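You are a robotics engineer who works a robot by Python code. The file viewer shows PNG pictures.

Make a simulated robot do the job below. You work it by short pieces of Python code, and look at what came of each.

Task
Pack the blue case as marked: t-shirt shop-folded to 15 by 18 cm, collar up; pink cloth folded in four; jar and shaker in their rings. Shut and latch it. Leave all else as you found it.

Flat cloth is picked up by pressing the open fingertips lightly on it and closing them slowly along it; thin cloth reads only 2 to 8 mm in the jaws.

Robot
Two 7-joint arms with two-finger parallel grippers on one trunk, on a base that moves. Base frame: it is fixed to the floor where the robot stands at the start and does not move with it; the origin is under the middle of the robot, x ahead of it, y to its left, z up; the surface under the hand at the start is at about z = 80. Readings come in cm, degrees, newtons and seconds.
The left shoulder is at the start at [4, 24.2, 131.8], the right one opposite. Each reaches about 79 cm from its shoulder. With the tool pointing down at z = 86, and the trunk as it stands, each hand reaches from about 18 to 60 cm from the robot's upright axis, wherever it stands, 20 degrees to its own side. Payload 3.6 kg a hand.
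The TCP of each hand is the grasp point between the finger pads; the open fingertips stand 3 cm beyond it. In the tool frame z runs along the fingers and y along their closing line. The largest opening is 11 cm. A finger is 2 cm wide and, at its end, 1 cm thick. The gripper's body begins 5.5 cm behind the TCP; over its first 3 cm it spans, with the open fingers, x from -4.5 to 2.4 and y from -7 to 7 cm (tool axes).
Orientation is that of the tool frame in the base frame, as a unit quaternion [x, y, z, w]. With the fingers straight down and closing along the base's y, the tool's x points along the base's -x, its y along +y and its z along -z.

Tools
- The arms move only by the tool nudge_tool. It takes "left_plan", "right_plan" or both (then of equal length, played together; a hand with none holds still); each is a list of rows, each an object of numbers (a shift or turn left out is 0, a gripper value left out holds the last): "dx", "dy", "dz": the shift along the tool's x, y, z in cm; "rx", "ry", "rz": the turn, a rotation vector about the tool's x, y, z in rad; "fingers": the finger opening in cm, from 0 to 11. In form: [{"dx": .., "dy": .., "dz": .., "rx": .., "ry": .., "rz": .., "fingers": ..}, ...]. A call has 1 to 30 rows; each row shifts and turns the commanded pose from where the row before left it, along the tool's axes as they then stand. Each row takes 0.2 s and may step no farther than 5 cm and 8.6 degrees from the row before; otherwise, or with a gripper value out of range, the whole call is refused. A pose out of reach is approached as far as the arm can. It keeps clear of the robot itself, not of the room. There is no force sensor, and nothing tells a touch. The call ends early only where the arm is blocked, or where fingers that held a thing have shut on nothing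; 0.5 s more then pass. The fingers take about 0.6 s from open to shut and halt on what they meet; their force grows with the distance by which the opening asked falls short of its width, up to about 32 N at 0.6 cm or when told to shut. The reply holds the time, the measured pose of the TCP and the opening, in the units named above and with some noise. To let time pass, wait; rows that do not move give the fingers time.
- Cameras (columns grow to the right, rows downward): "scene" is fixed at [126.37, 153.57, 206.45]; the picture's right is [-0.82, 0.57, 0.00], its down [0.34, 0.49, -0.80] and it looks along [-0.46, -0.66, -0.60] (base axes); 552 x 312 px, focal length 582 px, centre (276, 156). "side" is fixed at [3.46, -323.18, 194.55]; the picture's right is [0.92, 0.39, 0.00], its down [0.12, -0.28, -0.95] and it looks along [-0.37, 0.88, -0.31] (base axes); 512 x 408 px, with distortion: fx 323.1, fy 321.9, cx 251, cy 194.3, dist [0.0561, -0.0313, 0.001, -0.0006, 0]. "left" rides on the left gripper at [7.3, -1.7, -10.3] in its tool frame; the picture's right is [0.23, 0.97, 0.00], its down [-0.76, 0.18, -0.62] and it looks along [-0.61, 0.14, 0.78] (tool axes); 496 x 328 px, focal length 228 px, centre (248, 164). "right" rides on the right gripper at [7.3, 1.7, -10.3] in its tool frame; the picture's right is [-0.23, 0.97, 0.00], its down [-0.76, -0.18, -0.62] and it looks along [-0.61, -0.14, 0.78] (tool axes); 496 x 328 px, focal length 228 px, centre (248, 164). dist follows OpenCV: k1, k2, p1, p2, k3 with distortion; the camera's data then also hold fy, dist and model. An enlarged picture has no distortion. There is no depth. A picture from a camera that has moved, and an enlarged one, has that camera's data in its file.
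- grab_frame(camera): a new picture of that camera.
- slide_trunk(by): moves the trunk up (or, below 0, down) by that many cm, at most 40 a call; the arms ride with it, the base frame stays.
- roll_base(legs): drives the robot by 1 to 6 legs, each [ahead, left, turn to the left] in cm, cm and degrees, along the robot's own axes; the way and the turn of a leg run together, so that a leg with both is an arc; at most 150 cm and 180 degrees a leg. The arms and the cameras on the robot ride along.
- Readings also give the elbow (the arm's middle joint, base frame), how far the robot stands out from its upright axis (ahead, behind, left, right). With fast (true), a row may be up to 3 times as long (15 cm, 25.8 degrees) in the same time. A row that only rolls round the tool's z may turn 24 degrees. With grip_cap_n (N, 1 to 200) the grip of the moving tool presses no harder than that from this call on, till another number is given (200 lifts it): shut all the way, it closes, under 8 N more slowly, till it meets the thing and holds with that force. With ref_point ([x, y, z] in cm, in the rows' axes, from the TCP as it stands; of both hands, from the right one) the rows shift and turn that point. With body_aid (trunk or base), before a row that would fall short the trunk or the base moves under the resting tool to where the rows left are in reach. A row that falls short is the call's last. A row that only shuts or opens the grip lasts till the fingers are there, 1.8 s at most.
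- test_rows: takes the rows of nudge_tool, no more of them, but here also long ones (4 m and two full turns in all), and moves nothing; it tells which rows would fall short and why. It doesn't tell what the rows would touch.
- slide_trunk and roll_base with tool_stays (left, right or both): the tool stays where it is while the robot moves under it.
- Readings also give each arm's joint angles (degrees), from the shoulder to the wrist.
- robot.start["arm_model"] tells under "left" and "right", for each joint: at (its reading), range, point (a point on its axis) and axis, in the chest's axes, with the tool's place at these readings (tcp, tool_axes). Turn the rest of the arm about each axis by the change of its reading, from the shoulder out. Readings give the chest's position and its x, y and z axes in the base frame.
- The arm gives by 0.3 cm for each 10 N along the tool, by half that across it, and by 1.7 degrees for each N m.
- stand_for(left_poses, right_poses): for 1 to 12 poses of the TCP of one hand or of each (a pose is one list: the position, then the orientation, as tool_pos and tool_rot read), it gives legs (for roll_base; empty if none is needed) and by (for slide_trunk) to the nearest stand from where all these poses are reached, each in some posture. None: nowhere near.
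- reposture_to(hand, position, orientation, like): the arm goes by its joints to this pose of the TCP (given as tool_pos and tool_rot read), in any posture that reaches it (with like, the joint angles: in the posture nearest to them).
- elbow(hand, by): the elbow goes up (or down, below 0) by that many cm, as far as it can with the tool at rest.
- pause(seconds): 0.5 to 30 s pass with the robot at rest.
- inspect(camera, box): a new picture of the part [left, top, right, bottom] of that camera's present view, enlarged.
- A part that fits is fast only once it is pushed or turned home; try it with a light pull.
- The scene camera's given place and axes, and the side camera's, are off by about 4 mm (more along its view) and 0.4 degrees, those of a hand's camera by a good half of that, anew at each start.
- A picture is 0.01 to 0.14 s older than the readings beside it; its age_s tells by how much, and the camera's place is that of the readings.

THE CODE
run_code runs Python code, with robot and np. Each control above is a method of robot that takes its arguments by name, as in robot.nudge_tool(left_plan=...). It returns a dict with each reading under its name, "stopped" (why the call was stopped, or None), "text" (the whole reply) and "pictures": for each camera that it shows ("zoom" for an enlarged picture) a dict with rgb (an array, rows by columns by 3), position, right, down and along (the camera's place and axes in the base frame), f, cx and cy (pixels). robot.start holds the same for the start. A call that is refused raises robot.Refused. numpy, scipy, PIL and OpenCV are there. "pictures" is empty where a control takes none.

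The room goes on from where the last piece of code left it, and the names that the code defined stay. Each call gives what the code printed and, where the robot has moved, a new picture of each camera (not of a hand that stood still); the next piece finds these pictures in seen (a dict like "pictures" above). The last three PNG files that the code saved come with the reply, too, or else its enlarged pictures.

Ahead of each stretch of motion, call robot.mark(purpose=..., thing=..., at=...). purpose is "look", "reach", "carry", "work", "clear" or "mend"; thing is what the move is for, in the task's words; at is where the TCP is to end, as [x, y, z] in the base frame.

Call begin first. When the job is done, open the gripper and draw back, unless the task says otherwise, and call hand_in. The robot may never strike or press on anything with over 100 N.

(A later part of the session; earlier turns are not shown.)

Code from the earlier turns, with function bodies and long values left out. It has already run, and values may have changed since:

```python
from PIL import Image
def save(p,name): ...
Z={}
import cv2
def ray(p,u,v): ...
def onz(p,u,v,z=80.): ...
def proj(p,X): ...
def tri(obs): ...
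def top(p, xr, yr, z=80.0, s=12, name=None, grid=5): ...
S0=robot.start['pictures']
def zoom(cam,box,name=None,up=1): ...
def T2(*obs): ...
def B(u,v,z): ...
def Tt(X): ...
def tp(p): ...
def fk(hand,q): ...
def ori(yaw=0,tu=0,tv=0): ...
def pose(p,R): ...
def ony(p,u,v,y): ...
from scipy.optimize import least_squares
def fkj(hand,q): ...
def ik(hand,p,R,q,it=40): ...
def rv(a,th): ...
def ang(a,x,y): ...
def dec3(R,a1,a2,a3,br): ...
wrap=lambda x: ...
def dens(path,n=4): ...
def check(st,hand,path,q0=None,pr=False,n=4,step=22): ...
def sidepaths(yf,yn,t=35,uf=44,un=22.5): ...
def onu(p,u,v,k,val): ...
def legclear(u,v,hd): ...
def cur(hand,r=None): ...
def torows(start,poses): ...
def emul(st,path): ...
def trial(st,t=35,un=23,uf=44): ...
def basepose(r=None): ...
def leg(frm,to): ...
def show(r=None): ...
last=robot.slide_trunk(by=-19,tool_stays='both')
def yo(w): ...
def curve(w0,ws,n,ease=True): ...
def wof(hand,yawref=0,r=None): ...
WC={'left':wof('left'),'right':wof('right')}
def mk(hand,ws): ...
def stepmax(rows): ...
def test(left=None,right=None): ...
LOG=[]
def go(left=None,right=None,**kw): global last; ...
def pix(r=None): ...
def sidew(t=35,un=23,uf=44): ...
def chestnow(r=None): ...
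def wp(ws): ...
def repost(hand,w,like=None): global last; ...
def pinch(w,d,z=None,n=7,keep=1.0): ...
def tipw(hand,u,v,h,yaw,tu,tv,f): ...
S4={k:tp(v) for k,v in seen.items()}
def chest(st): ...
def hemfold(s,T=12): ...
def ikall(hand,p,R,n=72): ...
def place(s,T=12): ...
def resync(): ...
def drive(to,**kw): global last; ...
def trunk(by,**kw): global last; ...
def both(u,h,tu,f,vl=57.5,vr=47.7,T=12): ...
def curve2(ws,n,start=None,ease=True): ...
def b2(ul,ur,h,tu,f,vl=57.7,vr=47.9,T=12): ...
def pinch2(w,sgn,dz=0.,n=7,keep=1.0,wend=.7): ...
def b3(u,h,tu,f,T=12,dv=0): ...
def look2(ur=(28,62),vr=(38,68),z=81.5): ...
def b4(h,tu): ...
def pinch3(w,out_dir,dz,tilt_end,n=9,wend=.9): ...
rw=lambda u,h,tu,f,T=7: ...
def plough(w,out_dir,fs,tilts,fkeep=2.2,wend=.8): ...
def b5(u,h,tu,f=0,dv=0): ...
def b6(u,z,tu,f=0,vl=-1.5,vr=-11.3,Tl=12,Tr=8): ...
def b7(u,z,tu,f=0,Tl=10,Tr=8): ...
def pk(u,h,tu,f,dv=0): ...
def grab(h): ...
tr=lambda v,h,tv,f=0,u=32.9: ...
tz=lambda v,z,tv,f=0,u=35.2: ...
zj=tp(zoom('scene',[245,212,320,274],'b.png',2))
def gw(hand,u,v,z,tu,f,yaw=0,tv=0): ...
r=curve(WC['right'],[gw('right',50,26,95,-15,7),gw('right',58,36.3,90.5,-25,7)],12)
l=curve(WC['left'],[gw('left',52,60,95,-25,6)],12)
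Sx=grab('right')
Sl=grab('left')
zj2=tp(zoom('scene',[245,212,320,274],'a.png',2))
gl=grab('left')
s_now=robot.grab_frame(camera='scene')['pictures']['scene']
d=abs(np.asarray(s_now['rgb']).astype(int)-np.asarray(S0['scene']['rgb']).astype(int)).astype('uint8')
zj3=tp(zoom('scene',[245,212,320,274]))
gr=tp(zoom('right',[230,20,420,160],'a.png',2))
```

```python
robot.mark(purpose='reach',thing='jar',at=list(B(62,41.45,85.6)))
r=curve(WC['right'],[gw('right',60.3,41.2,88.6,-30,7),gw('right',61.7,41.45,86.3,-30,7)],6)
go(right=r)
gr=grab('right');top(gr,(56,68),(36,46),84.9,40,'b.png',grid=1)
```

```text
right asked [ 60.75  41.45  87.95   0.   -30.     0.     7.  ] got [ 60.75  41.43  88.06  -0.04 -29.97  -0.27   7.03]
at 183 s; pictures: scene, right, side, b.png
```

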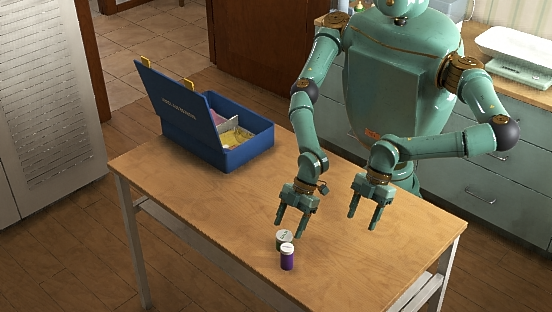

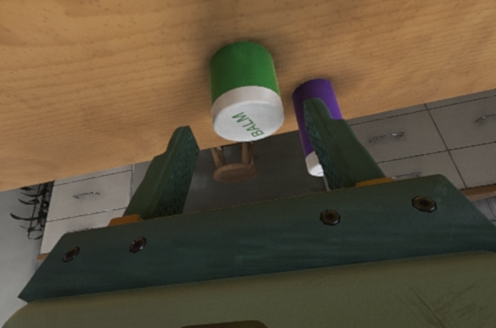

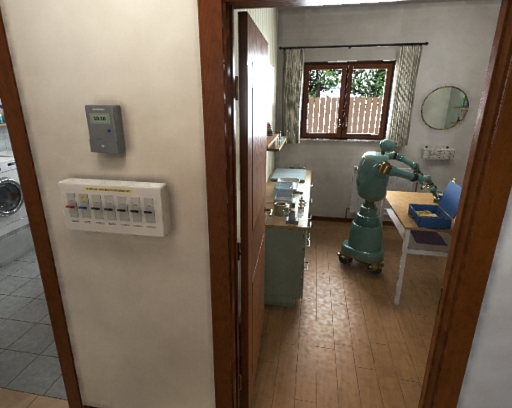

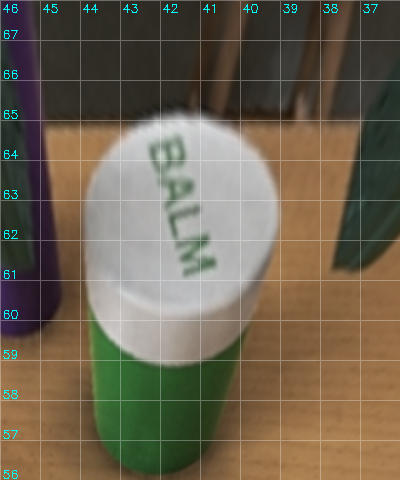

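```python
r=curve(WC['right'],[gw('right',62.8,41.45,83.9,-30,6.6)],3)
r+=[r[-1][:6]+[f] for f in(5.4,3.5)]+[r[-1][:6]+[0]]
go(right=r,grip_cap_n=20)
JG=wof('right');jar_in=tp(zoom('right',[150,20,350,190],'a.png',2))
if 4.4<last['right_width']<5.3:
    robot.mark(purpose='carry',thing='jar',at=list(B(46,27,101)))
    r=curve(WC['right'],[gw('right',62.3,41.2,87,-30,0),gw('right',55,34,95,-30,0),gw('right',47.5,27,99,-30,0)],12)
    l=[WC['left']]*3+curve(WC['left'],[gw('left',60,52,95,-25,6),gw('left',65.5,47.4,91.5,-25,6)],9)
    test(l,r);go(l,r)
    gl=grab('left');Image.fromarray(np.concatenate([top(gl,(62,74),(42,53),z,36,grid=1) for z in(79.9,87.9)],1)).save('b.png')
```

```text
right asked [ 61.85  41.45  85.55   0.   -30.     0.     0.  ] got [ 61.88  41.42  85.68   0.08 -29.85  -0.2    4.93]
[array([2.4, 0. ]), array([2.9, 0. ])] every row is in reach
left asked [ 64.7   47.4   93.22   0.   -25.     0.     6.  ] got [ 64.67  47.34  93.19  -0.16 -24.97   0.06   6.12]
right asked [ 46.55  27.   100.65   0.   -30.     0.     0.  ] got [ 46.51  26.98 100.68   0.21 -30.07   0.02   4.93]
at 188 s; pictures: scene, right, left, side, a.png, b.png
```

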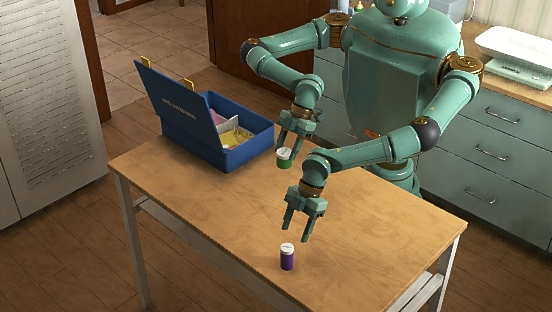

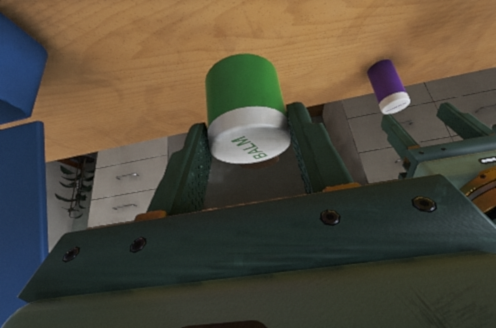

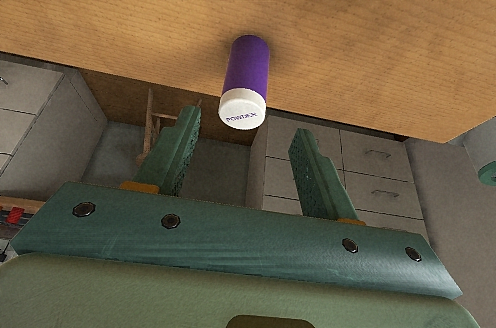

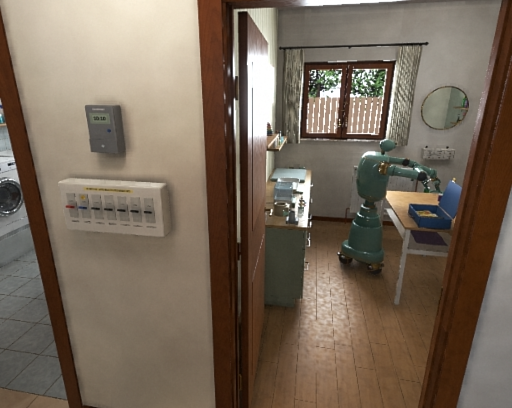

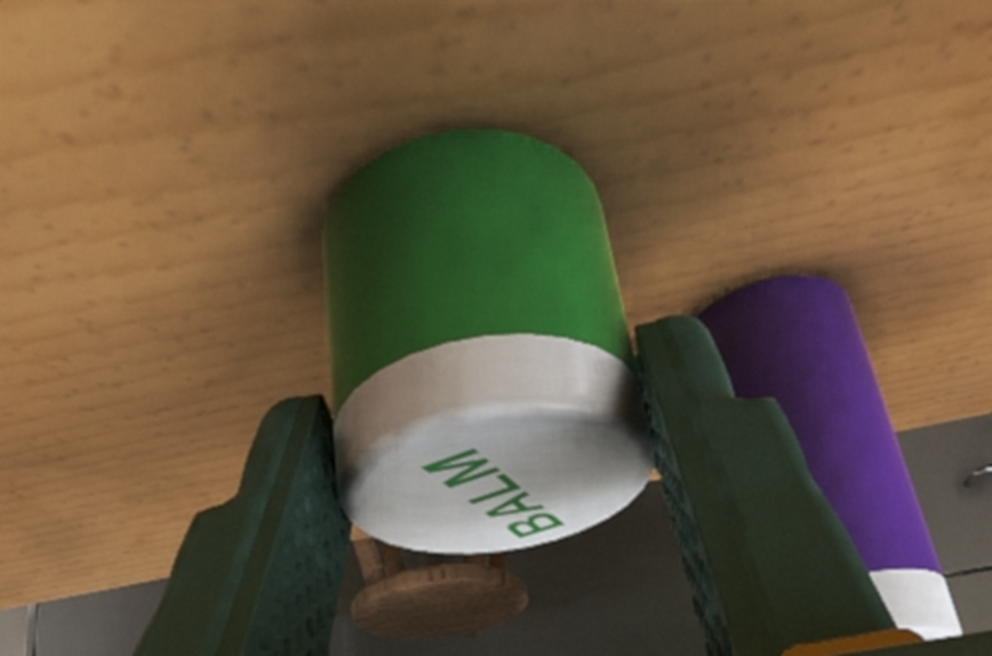

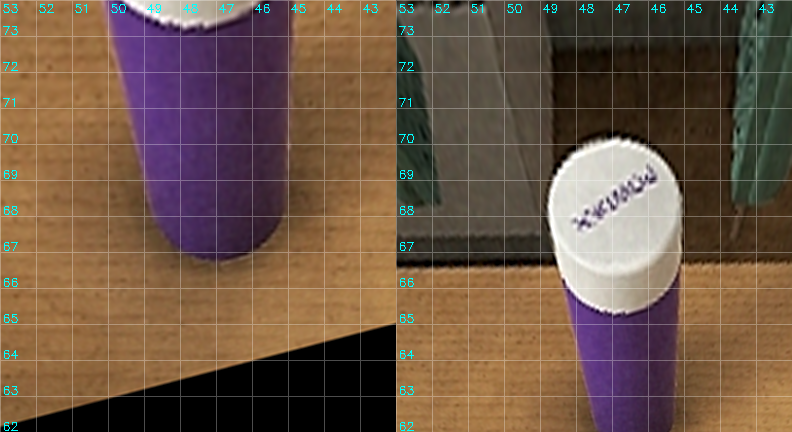

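```python
robot.mark(purpose='reach',thing='shaker',at=list(B(67.6,46.9,88.6)))
l=curve(WC['left'],[gw('left',67.3,46.95,89.3,-25,6),gw('left',68.45,46.95,86.9,-25,5.6)],6)
test(l);go(l)
gl=grab('left');top(gl,(62,74),(42,53),87.9,36,'b.png',grid=1)
```

```text
[array([1., 0.])] every row is in reach
left asked [ 67.65  46.95  88.62   0.   -25.     0.     5.6 ] got [ 67.7   46.88  88.61  -0.16 -25.11  -0.16   5.52]
at 191 s; pictures: scene, left, side, b.png
```

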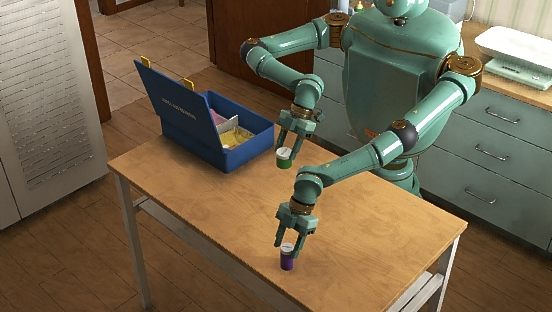

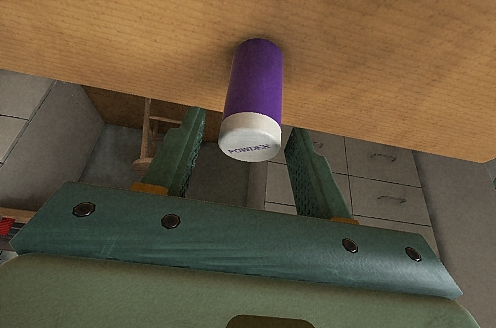

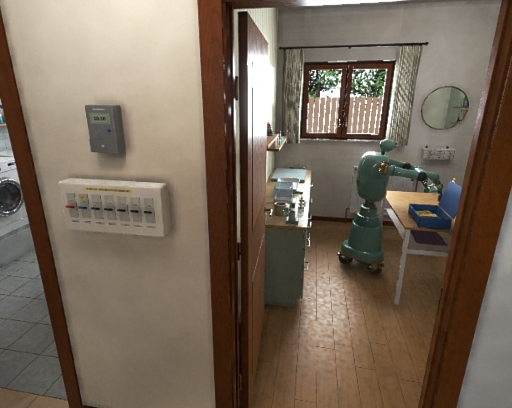

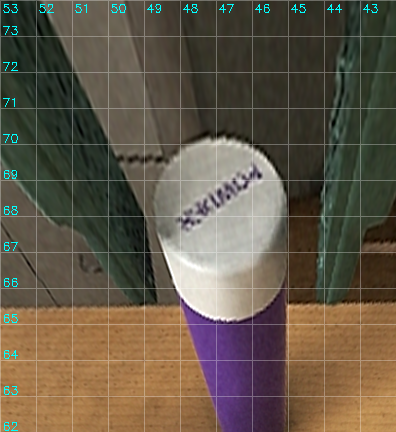

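```python
w=WC['left'];go([w[:6]+[4.4],w[:6]+[2.5],w[:6]+[0]],grip_cap_n=20)
SG=wof('left');sh_in=tp(zoom('left',[160,20,350,190]))
if 3.3<last['left_width']<4.2:
    robot.mark(purpose='carry',thing='shaker',at=list(B(42,-4,102)))
    l=curve(WC['left'],[gw('left',67.6,47,90.5,-25,0),gw('left',58,48.5,98.5,-25,0),gw('left',47.5,50,101,-25,0)],12)
    go(l)
    robot.mark(purpose='carry',thing='jar',at=list(B(42,-27,100.7)))
    drive((-7.5,-19,0));show()
```

```text
left asked [ 67.65  46.95  88.62   0.   -25.     0.     0.  ] got [ 67.67  46.94  88.67  -0.27 -24.99  -0.03   3.71]
left asked [ 46.7   50.   102.72   0.   -25.     0.     0.  ] got [ 46.69  49.97 102.77  -0.29 -24.86  -0.15   3.71]
base [ -7.57 -19.15  -0.2 ] None
left [ 42.15  -4.46 102.8 ] z [ 0.42 -0.   -0.91] x [-0.91  0.01 -0.42] w 3.71 [111.4, 38.3, -108.0, 116.9, 95.4, -86.1, 107.7]
right [ 41.76 -27.47 100.69] z [ 0.5  -0.   -0.87] x [-0.87  0.01 -0.5 ] w 4.93 [91.5, 29.0, -90.5, 115.3, 87.5, -106.1, 120.9]
base [ -7.57 -19.15  -0.2 ] chest z 121.04 t 198.6 stopped None
at 199 s; pictures: scene, right, left, side, 299_zoom.png
```

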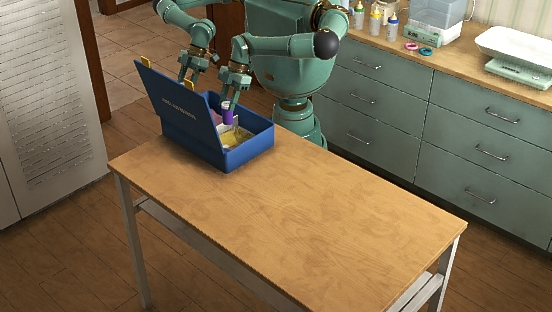

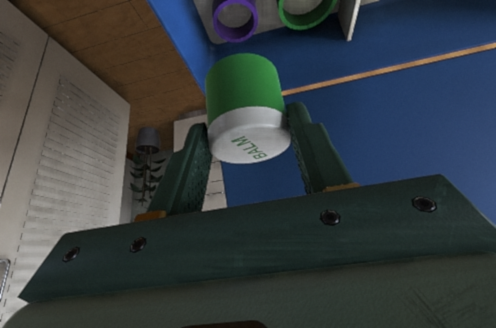

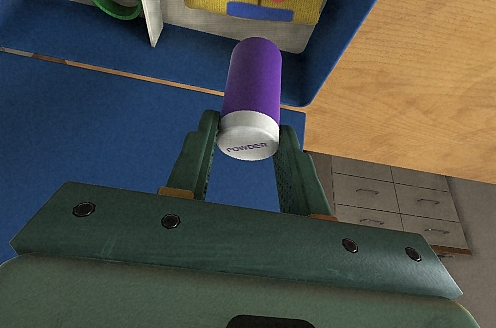

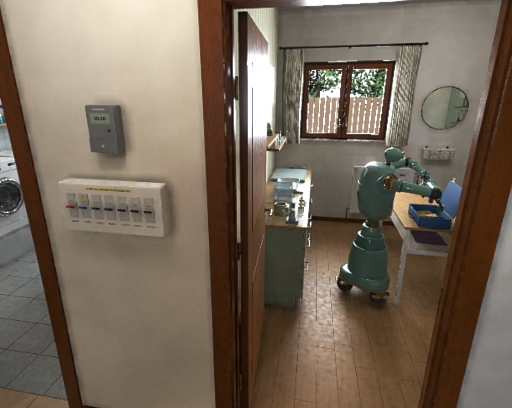

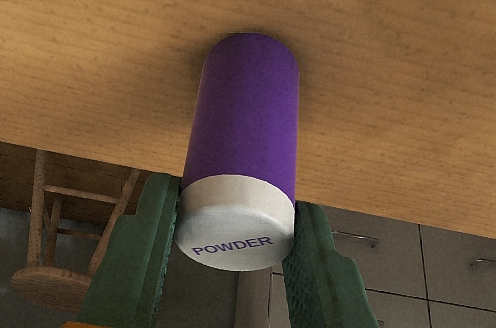

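```python
def circ(c,r,n=120):
    t=np.linspace(0,2*np.pi,n);return np.array(c)+r*np.c_[np.cos(t),np.sin(t),0*t]
def overlay(p,curves,name,up=2):
    im=cv2.resize(np.asarray(p['rgb']).astype('uint8'),None,fx=up,fy=up,interpolation=cv2.INTER_CUBIC)
    for C,col in curves:
        for q in (proj(p,C)+.5)*up-.5: cv2.circle(im,(int(round(q[0])),int(round(q[1]))),1,col,-1)
    Image.fromarray(im).save(name)
def mask(p,kind):
    h=cv2.cvtColor(np.asarray(p['rgb']).astype('uint8'),cv2.COLOR_RGB2HSV).astype(int)
    return ((h[...,0]>40)&(h[...,0]<72)&(h[...,1]>130)) if kind=='g' else ((h[...,0]>124)&(h[...,0]<150)&(h[...,1]>110))
def fitcyl(p,kind,c0,r,z0,ztop,seed):
    m=mask(p,kind).astype('uint8');n,lab=cv2.connectedComponents(m);m=(lab==lab[seed[1],seed[0]]).astype('uint8')
    C=max(cv2.findContours(m,cv2.RETR_EXTERNAL,cv2.CHAIN_APPROX_NONE)[0],key=len)[:,0].astype(float)
    C=C[C[:,1]<np.percentile(C[:,1],62)]
    def res(x):
        H=cv2.convexHull(np.concatenate([proj(p,circ([x[0],x[1],z],r)) for z in(x[2],ztop)]).astype('float32'))
        return [cv2.pointPolygonTest(H,(float(a),float(b)),True)-.5 for a,b in C[::3]]
    s=least_squares(res,[*c0,z0],diff_step=None,x_scale=1,loss='soft_l1',jac=lambda x:np.array([(np.array(res(x+e))-np.array(res(x-e)))/.04 for e in np.eye(3)*.02]).T)
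    return s.x,np.std(s.fun)
print(fitcyl(jar_in,'g',(62.8,41.44),2.48,79.7,84.9,(235,120)),fitcyl(sh_in,'p',(68.4,46.9),1.88,79.9,87.9,(250,100)))
overlay(jar_in,[(circ([62.8,41.44,z],2.48),(255,0,0)) for z in(79.7,84.9)],'a.png')
overlay(sh_in,[(circ([68.4,46.9,z],1.88),(255,0,0)) for z in(79.9,87.9)],'b.png')
print(np.array(JG),np.array(SG))
```

```text
(array([64.57, 41.18, 77.93]), np.float64(3.5759002348262414)) (array([73.76, 48.44, 72.31]), np.float64(3.0645413508199257))
[ 61.88  41.42  85.68   0.08 -29.85  -0.2    4.93] [ 67.67  46.94  88.67  -0.27 -24.99  -0.03   3.71]
at 199 s; pictures: a.png, b.png
```

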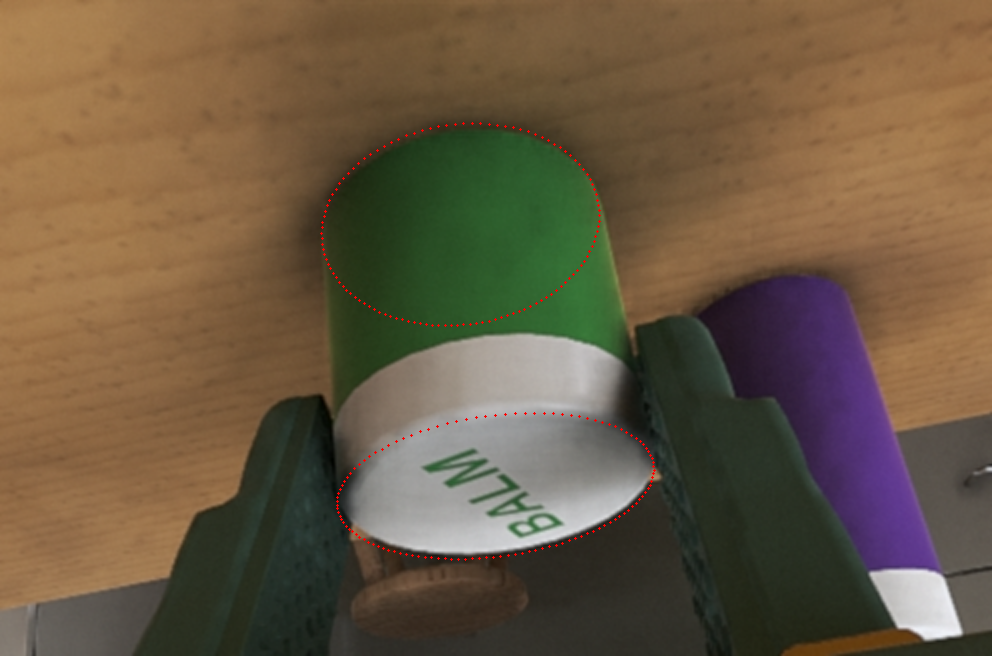

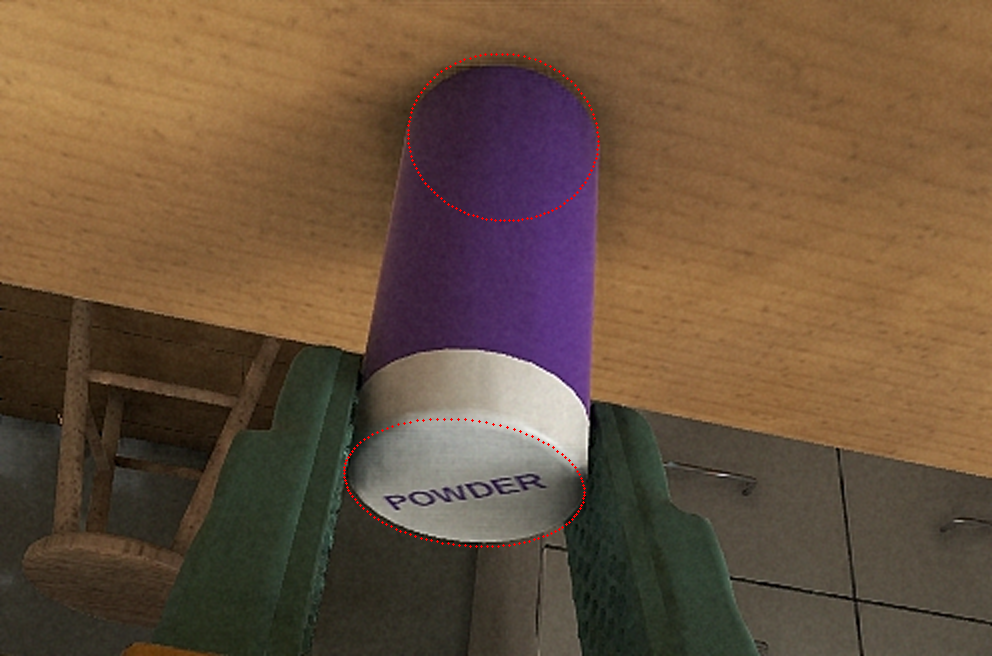

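```python
jw=lambda u,v,z,f=0:[u-.92,v-.02,z+5.98,0,-30,0,f]
robot.mark(purpose='carry',thing='jar',at=list(B(46.6,-20.6,86.3)))
r=curve(WC['right'],[jw(45.8,-22,90),jw(47.5,-20.55,84.8)],9)
l=curve(WC['left'],[[42,-1.5,102.8,0,-25,0,0]],9)
test(l+[l[-1]],r+[jw(47.55,-20.55,80.2)])
go(right=r)
def base_of(h,off): return np.array(wof(h)[:3])+off
zr=tp(zoom('right',[130,0,380,165]))
jb=base_of('right',np.array([.92,.02,-5.98]));print(jb)
overlay(zr,[(circ(jb,2.48),(255,0,0)),(circ([47.55,-20.55,82.5],3.08),(255,255,0)),(circ([47.55,-20.55,82.5],2.72),(255,255,0)),(circ([47.45,-28.2,82.6],2.5),(0,255,255))],'a.png')
top(zr,(42,52),(-33,-15),82.5,40,'b.png',grid=1)
```

```text
[array([0.4, 0.1]), array([4.6, 0.1])] every row is in reach
right asked [ 46.58 -20.57  90.78   0.   -30.     0.     0.  ] got [ 46.55 -20.62  90.85   0.09 -30.21  -0.17   4.93]
[ 47.47 -20.6   84.87]
at 202 s; pictures: scene, right, side, a.png, b.png
```

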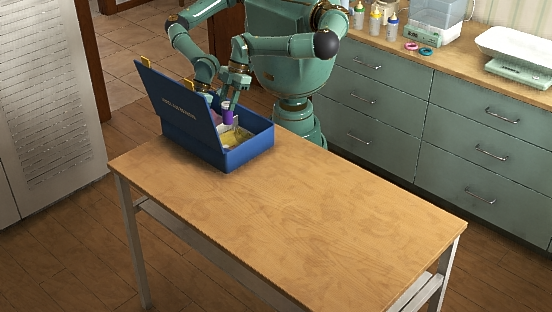

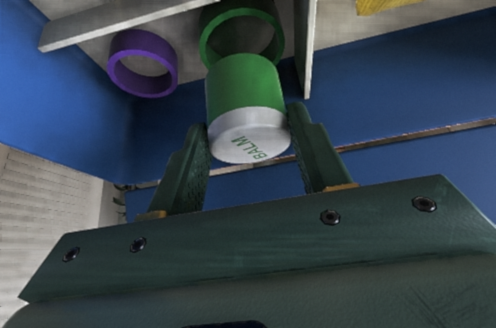

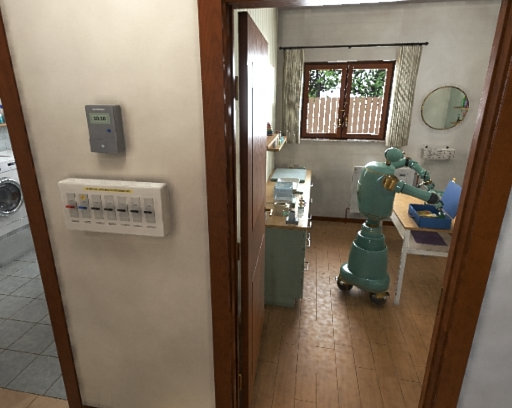

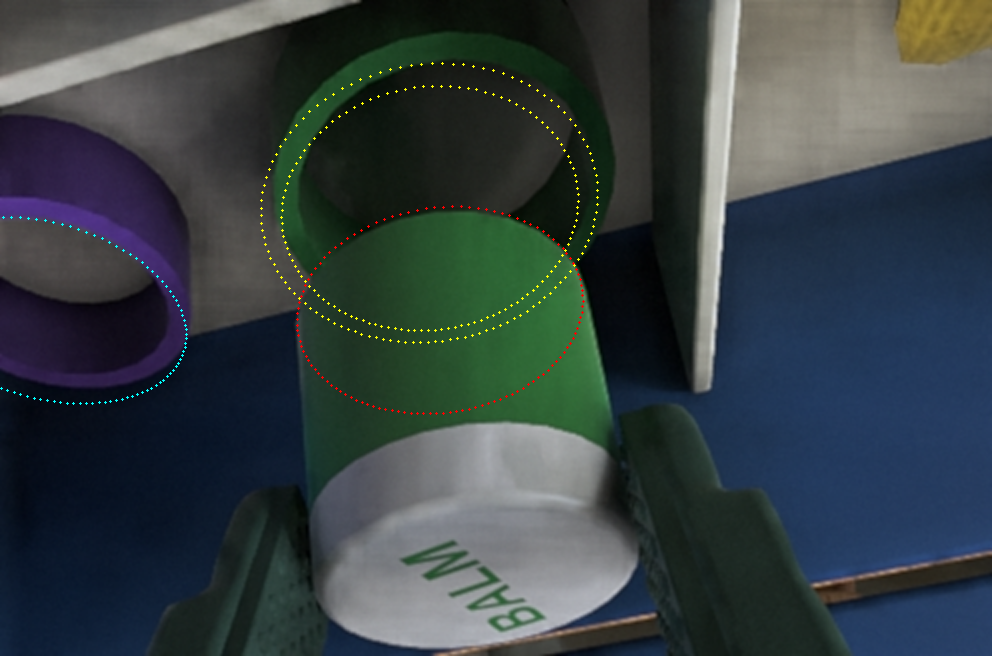

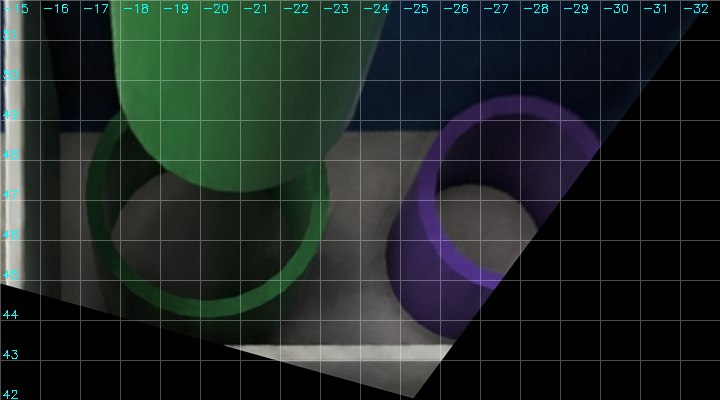

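```python
zr0=zr
go(right=[jw(47.42,-20.3,83.9),jw(47.38,-20.2,83.1),jw(47.38,-20.2,82.6)])
zr=tp(zoom('right',[130,0,380,165]))
jb=base_of('right',np.array([.92,.02,-5.98]));print(jb)
overlay(zr,[(circ(jb,2.48),(255,0,0)),(circ([47.32,-20.22,82.25],3.08),(255,255,0)),(circ([47.32,-20.22,82.25],2.72),(255,255,0))],'a.png')
Image.fromarray(np.concatenate([np.concatenate([top(p,(43,51),(-31,-16),z,34,grid=1) for p in(zr0,zr)],1) for z in(82,82.5)],0)).save('b.png')
```

```text
right asked [ 46.46 -20.22  88.58   0.   -30.     0.     0.  ] got [ 46.44 -20.31  88.66   0.09 -30.21  -0.17   4.93]
[ 47.36 -20.29  82.68]
at 202 s; pictures: scene, right, side, a.png, b.png
```

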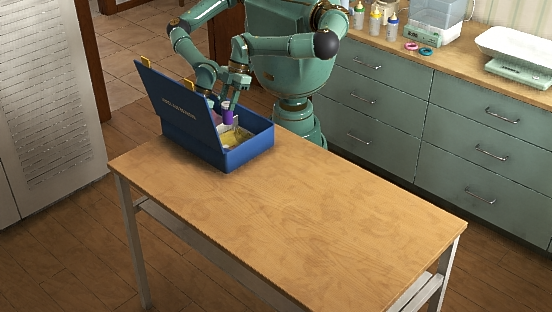

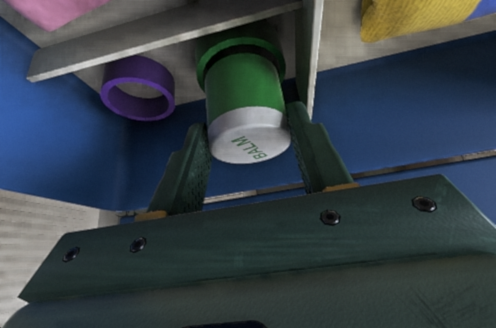

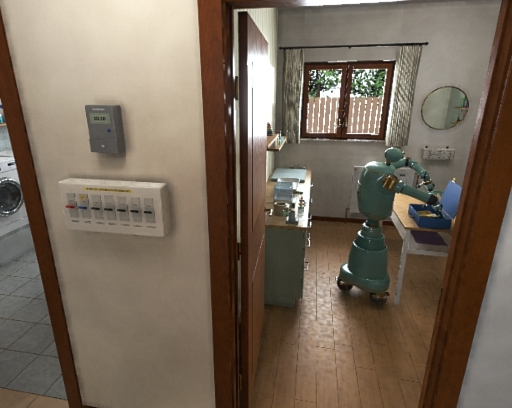

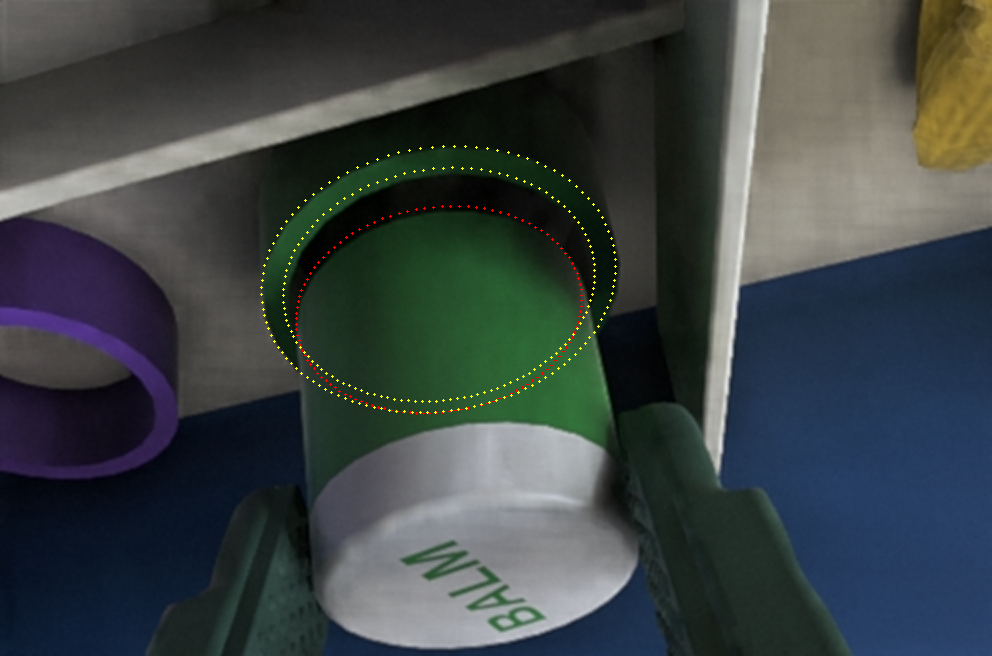

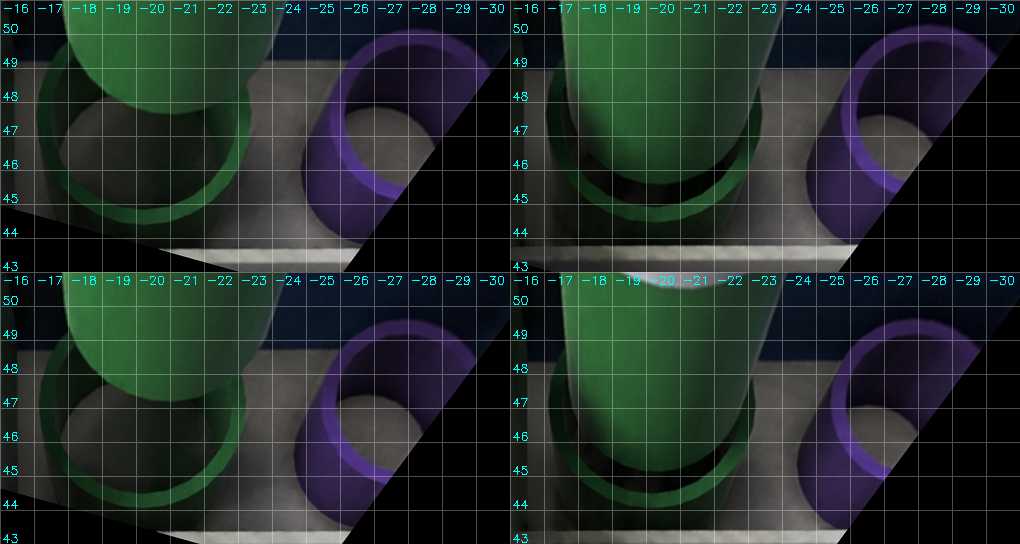

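```python
go(right=[jw(47.23,-20.13,82.5),jw(47.23,-20.13,81.9),jw(47.23,-20.13,81.2),jw(47.23,-20.13,80.65),jw(47.23,-20.13,80.25)])
zr=tp(zoom('right',[130,0,380,165],'a.png',2))
jb=base_of('right',np.array([.92,.02,-5.98]));print(jb)
```

```text
right asked [ 46.31 -20.15  86.23   0.   -30.     0.     0.  ] got [ 46.3  -20.26  86.57   0.09 -30.44  -0.26   4.93]
[ 47.22 -20.24  80.59]
at 204 s; pictures: scene, right, side, a.png
```

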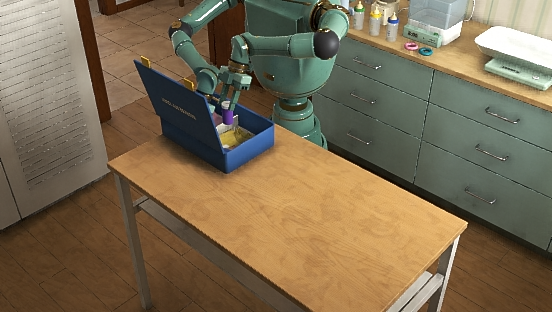

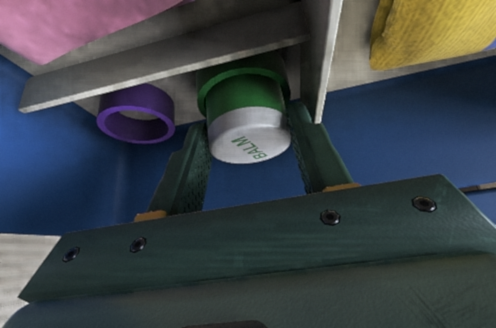

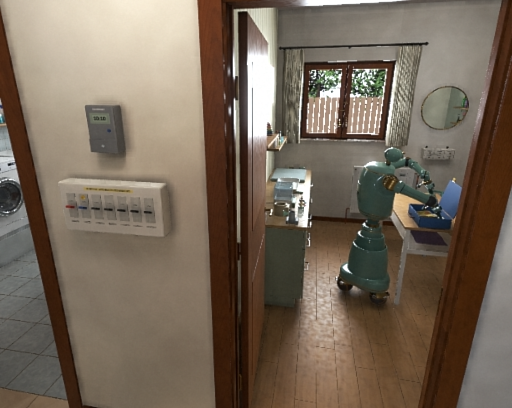

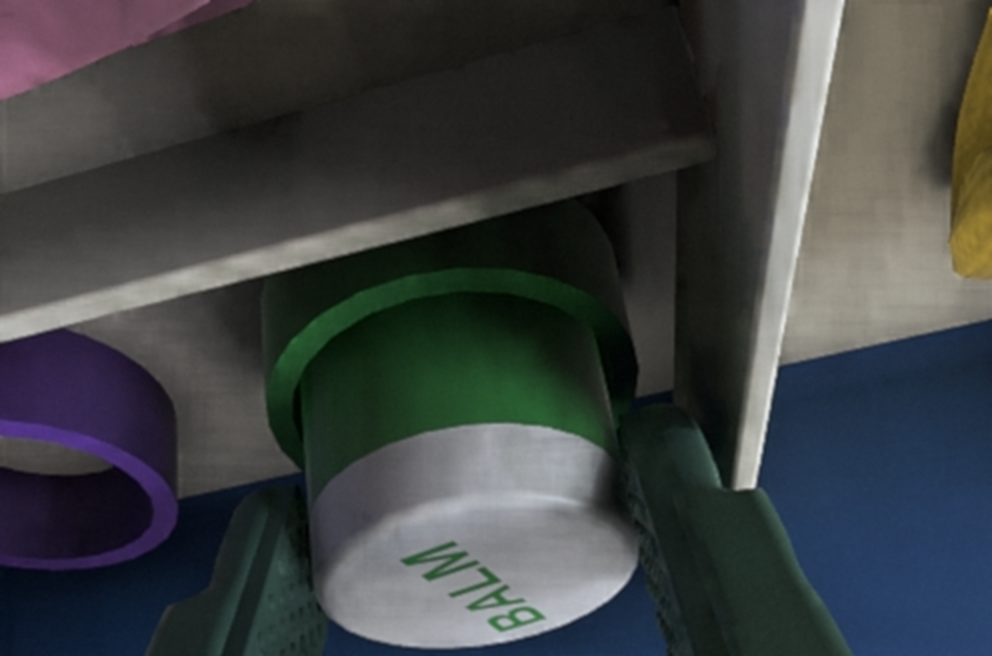

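```python
robot.mark(purpose='clear',thing='jar',at=list(B(38,-46,101)))
r=[jw(47.23,-20.15,80.5,5.3),jw(47.23,-20.17,80.55,5.6),jw(47.23,-20.17,80.55,5.6),jw(46.8,-20.17,81.6,5.6),jw(46,-20.2,83.5,5.6)]
r2=curve(r[-1],[[42,-22,95,0,-26,0,5.6],[39,-34,101,0,-15,0,4],[38,-47,101,0,-5,0,2]],14)
sw=lambda u,v,z,f=0:[u-.75,v+.04,z+8.75,0,-25,0,f]
l=[WC['left']]*8+curve(WC['left'],[sw(44,-16,93.5),sw(46.6,-26.5,90.5),sw(47.3,-27.9,85.5)],16)
r2=r2+[r2[-1]]*10
test([WC['left']]*5+l,r+r2)
go(right=r);go(l[:8],r2[:8])
robot.mark(purpose='carry',thing='shaker',at=list(B(46.6,-27.9,89.3)))
go(l[8:],r2[8:])
zl0=tp(zoom('left',[110,0,380,180],'a.png',2));print(base_of('left',np.array([.75,-.04,-8.75])))
top(zl0,(42,52),(-33,-15),82.6,40,'b.png',grid=1)
```

```text
[array([2.4, 0.1]), array([3.1, 2.3])] every row is in reach
right asked [ 45.08 -20.22  89.48   0.   -30.     0.     5.6 ] got [ 45.06 -20.3   89.53   0.09 -30.08   0.05   5.63]
left asked [ 42.15  -4.46 102.8   -0.64 -24.86   0.04   0.  ] got [ 42.15  -4.56 102.81  -0.64 -24.86   0.04   3.71]
right asked [ 39.1  -33.18 100.96   0.   -15.68   0.     4.12] got [ 39.11 -33.27 101.02   0.14 -15.84  -0.12   4.1 ]
left asked [ 46.55 -27.86  94.25   0.   -25.     0.     0.  ] got [ 46.57 -27.98  94.1   -0.04 -25.21  -0.17   3.71]
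right asked [ 38. -47. 101.   0.  -5.   0.   2.] got [ 38.03 -47.14 101.01   0.26  -4.85  -0.09   2.  ]
[ 47.32 -28.02  85.35]
at 211 s; pictures: scene, right, left, side, a.png, b.png
```

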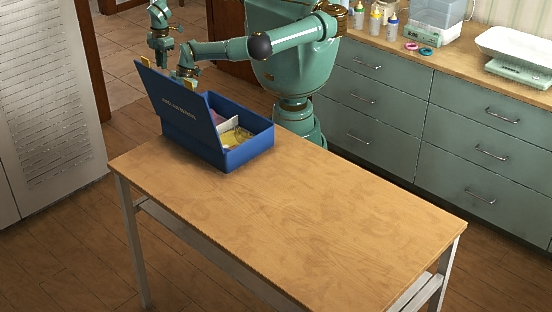

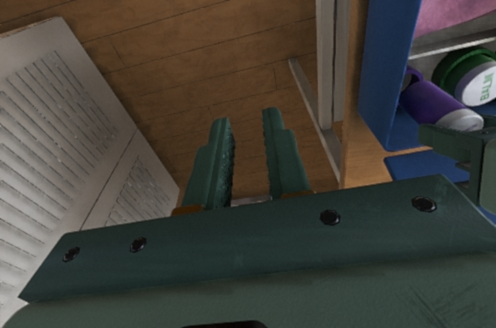

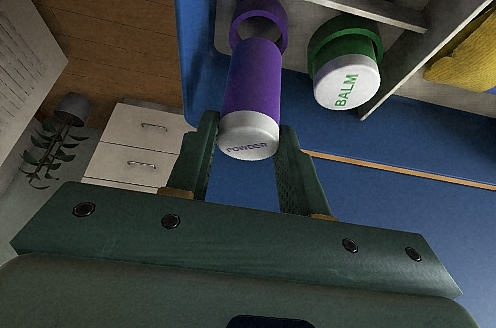

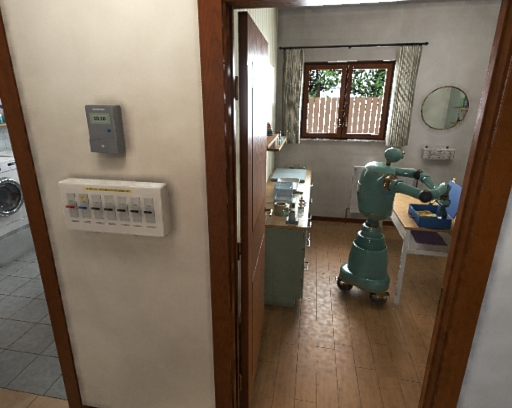

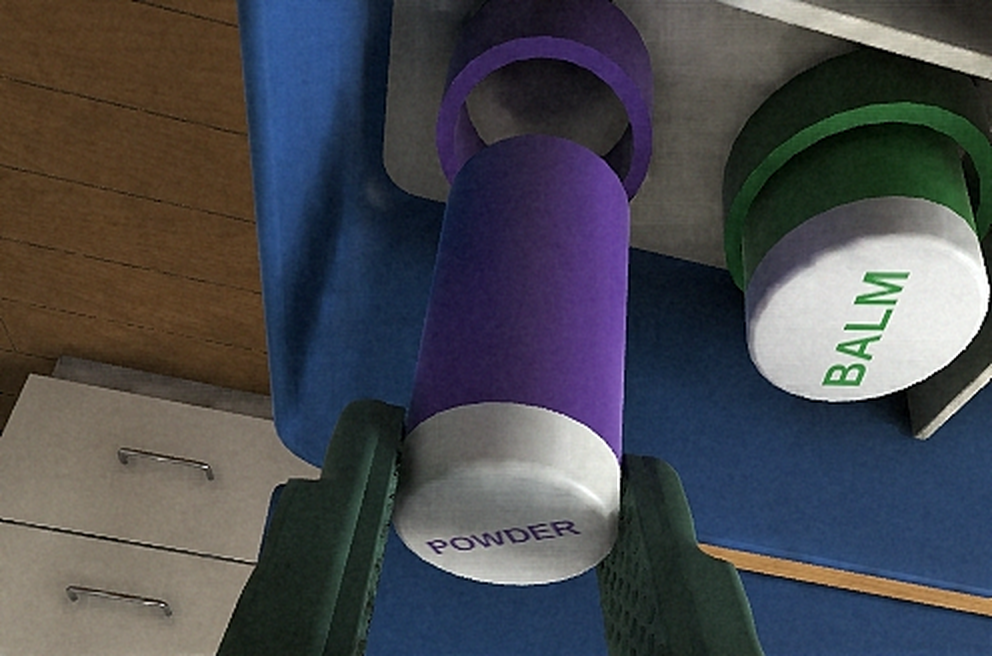

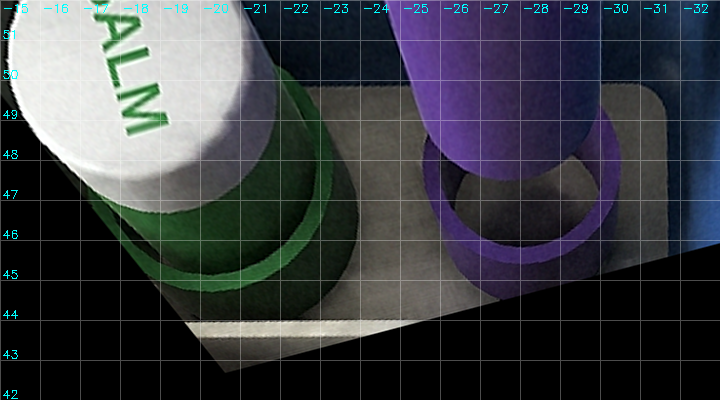

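```python
go([sw(47.5,-27.95,84.6),sw(47.58,-27.95,83.9),sw(47.58,-27.95,83.45)])
zl=tp(zoom('left',[110,0,380,180]));sb_=base_of('left',np.array([.75,-.04,-8.75]));print(sb_)
overlay(zl,[(circ(sb_,1.86),(255,0,0)),(circ([47.62,-28.09,83],2.42),(255,255,0)),(circ([47.62,-28.09,83],2.05),(255,255,0))],'a.png')
Image.fromarray(np.concatenate([np.concatenate([top(p,(43,51),(-32,-17),z,34,grid=1) for p in(zl0,zl)],1) for z in(82.6,83.1)],0)).save('b.png')
```

```text
left asked [ 46.83 -27.91  92.2    0.   -25.     0.     0.  ] got [ 46.84 -27.95  92.18  -0.04 -25.2   -0.06   3.71]
[ 47.59 -27.99  83.43]
at 213 s; pictures: scene, left, side, a.png, b.png
```

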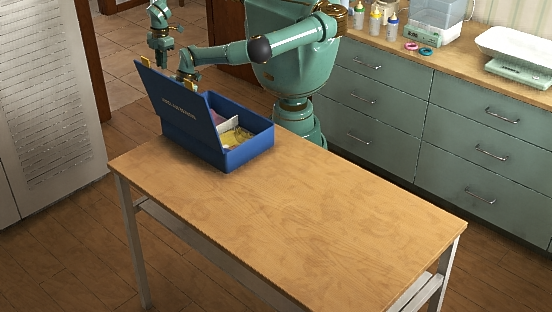

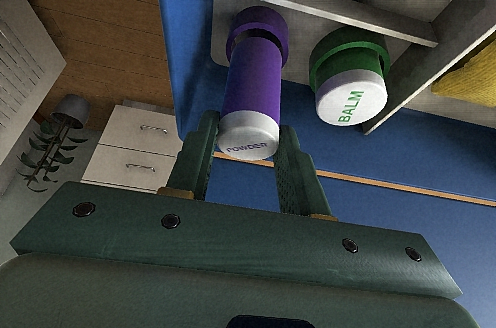

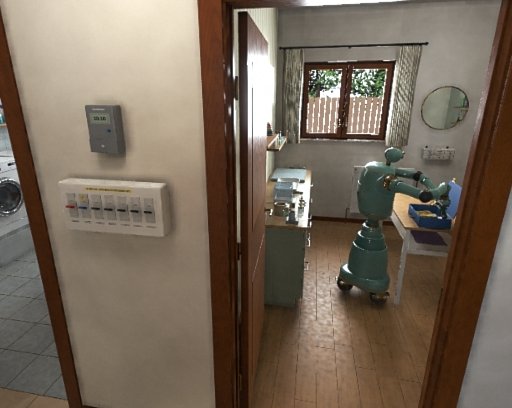

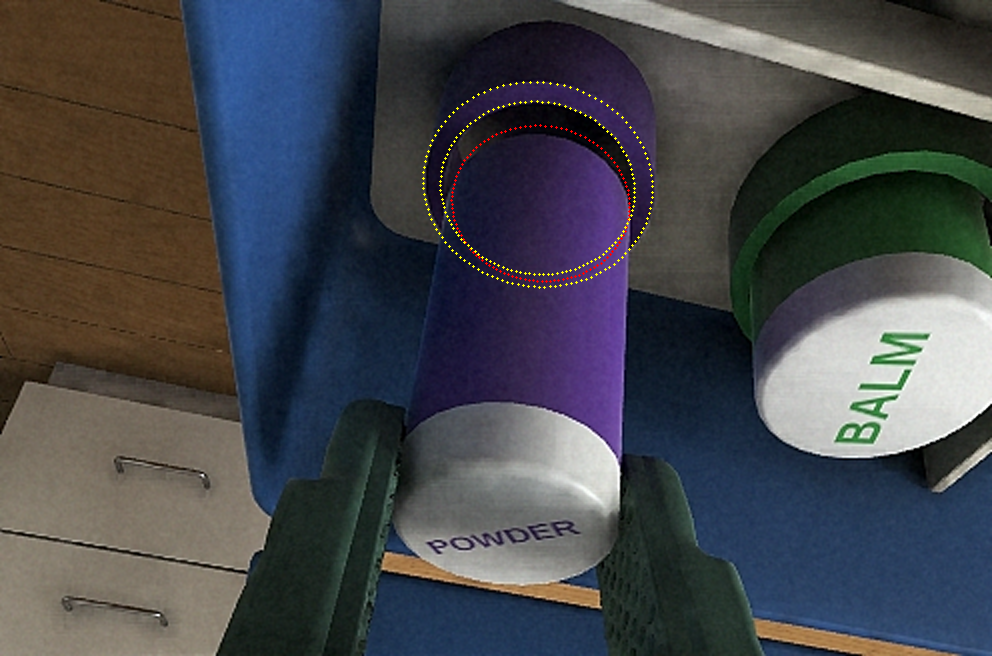

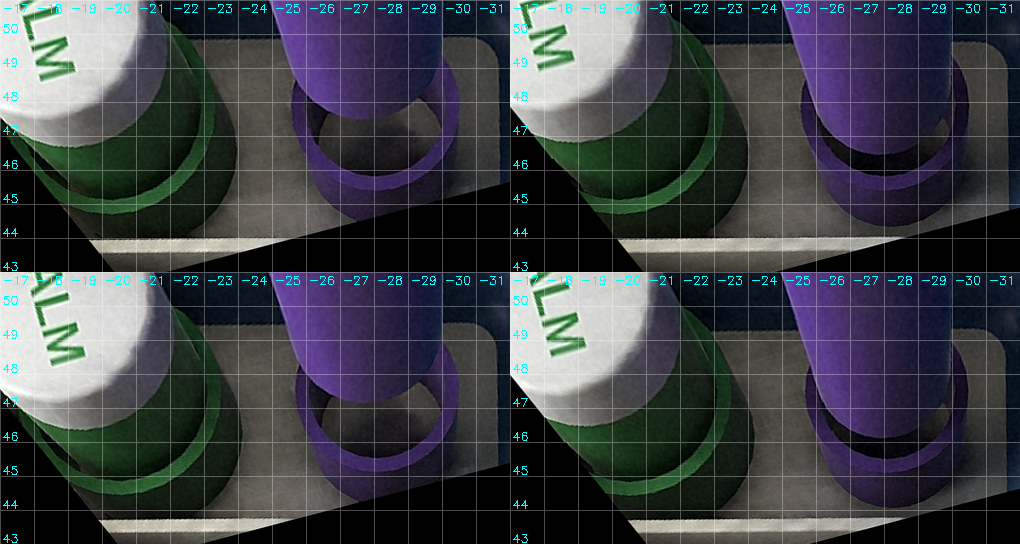

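```python
go([sw(47.58,-28.02,z) for z in(83.0,82.3,81.6,81.1,80.7)])
zl=tp(zoom('left',[110,0,380,180],'a.png',2));print(base_of('left',np.array([.75,-.04,-8.75])))
# lid edge and latches from the fixed cameras
sc=tp(Z['latch']);sd2=tp(Z['side2'])
print('lid top-left',tri([(tp(Z['case2']),464/2,109/2),(sd2,701/2,128/2)]))
for n,(u,v) in dict(cornerR=(112,143),cornerL=(962,592),tabR_top1=(195,100),tabR_top2=(282,142),tabR_pin=(316,233),tabL_top1=(710,367),tabL_top2=(808,416),tabL_pin=(838,511)).items():
    print(n,[onu(sc,u/2,v/2,0,x) for x in(58.7,59.7)])
```

```text
left asked [ 46.83 -27.98  89.45   0.   -25.     0.     0.  ] got [ 46.82 -28.    89.4   -0.04 -25.31  -0.05   3.71]
[ 47.57 -28.04  80.65]
lid top-left (array([ 59.1 ,   4.45, 115.26]), [array([-4.1,  2. ]), array([-3.1, -1.4])])
cornerR [array([ 58.7 , -32.01, 115.12]), array([ 59.7 , -30.39, 116.07])]
cornerL [array([ 58.7 ,   4.23, 115.29]), array([ 59.7 ,   5.48, 116.23])]
tabR_top1 [array([ 58.7 , -27.45, 118.04]), array([ 59.7 , -25.87, 118.96])]
tabR_top2 [array([ 58.7 , -23.47, 118.16]), array([ 59.7 , -21.94, 119.08])]
tabR_pin [array([ 58.7 , -22.46, 115.75]), array([ 59.7 , -20.94, 116.69])]
tabL_top1 [array([ 58.7 ,  -5.3 , 118.12]), array([ 59.7 ,  -3.95, 119.04])]
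tabL_top2 [array([ 58.7 ,  -1.39, 118.19]), array([ 59.7 ,  -0.08, 119.1 ])]
tabL_pin [array([ 58.7 ,  -0.53, 115.75]), array([ 59.7 ,   0.77, 116.69])]
at 214 s; pictures: scene, left, side, a.png
```

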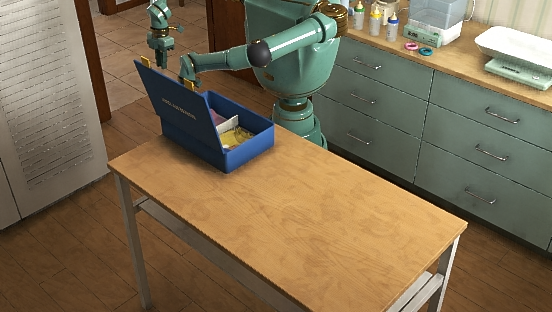

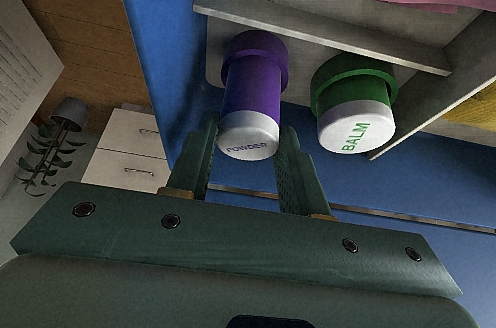

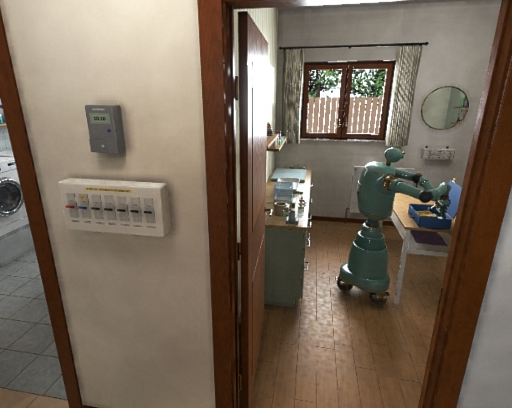

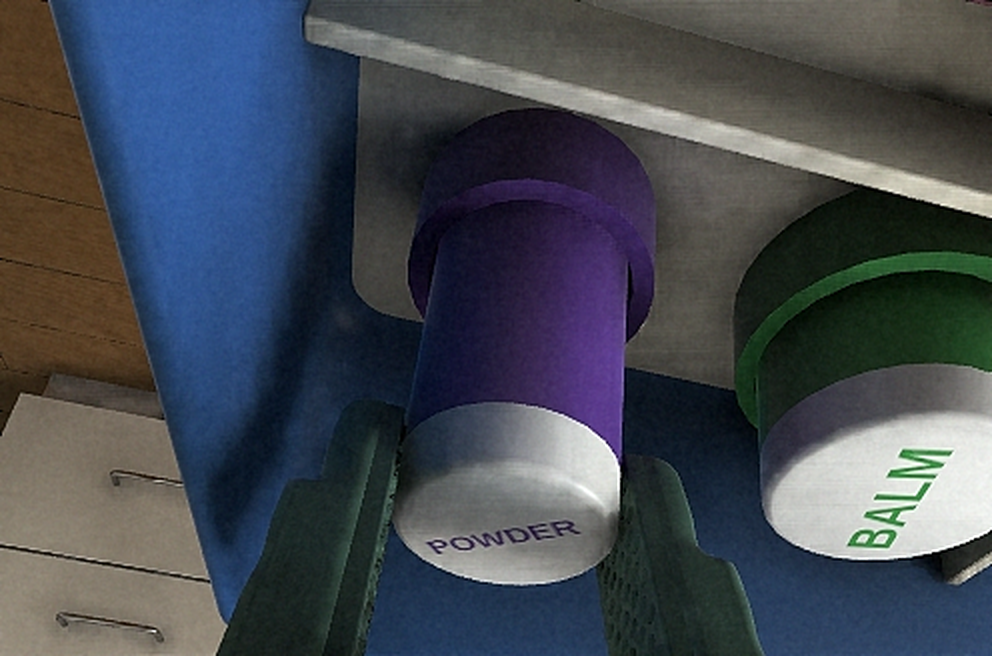

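```python
go([sw(47.58,-28.02,80.35)])
zb=base_of('left',np.array([.75,-.04,-8.75]))[2];print(zb)
if zb>80.35:
    robot.mark(purpose='clear',thing='shaker',at=list(B(38,-14,108)))
    l=[sw(47.58,-27.97,zb-.05,4.05),sw(47.58,-27.92,zb,4.35),sw(47.58,-27.92,zb,4.35),sw(47.2,-27.92,zb+1.1,4.35),sw(46.4,-27.9,zb+3,4.35)]
    l+=curve(l[-1],[[42.5,-25,98,-8,-20,0,4.5],[38,-13,108,-45,-10,0,4.5]],9)
    test(l);go(l)
    gl=grab('left');S10=gl;top(gl,(24,56),(-36,7),82.5,22,'a.png')
```

```text
left asked [ 46.83 -27.98  89.1    0.   -25.     0.     0.  ] got [ 46.83 -28.04  89.38  -0.14 -25.36  -0.25   3.71]
80.63
[array([3. , 6.9])] every row is in reach
left asked [ 38.  -13.  108.  -45.  -10.    0.    4.5] got [ 37.91 -13.11 107.99 -45.18  -9.97  -0.08   4.31]
at 218 s; pictures: scene, left, side, a.png
```

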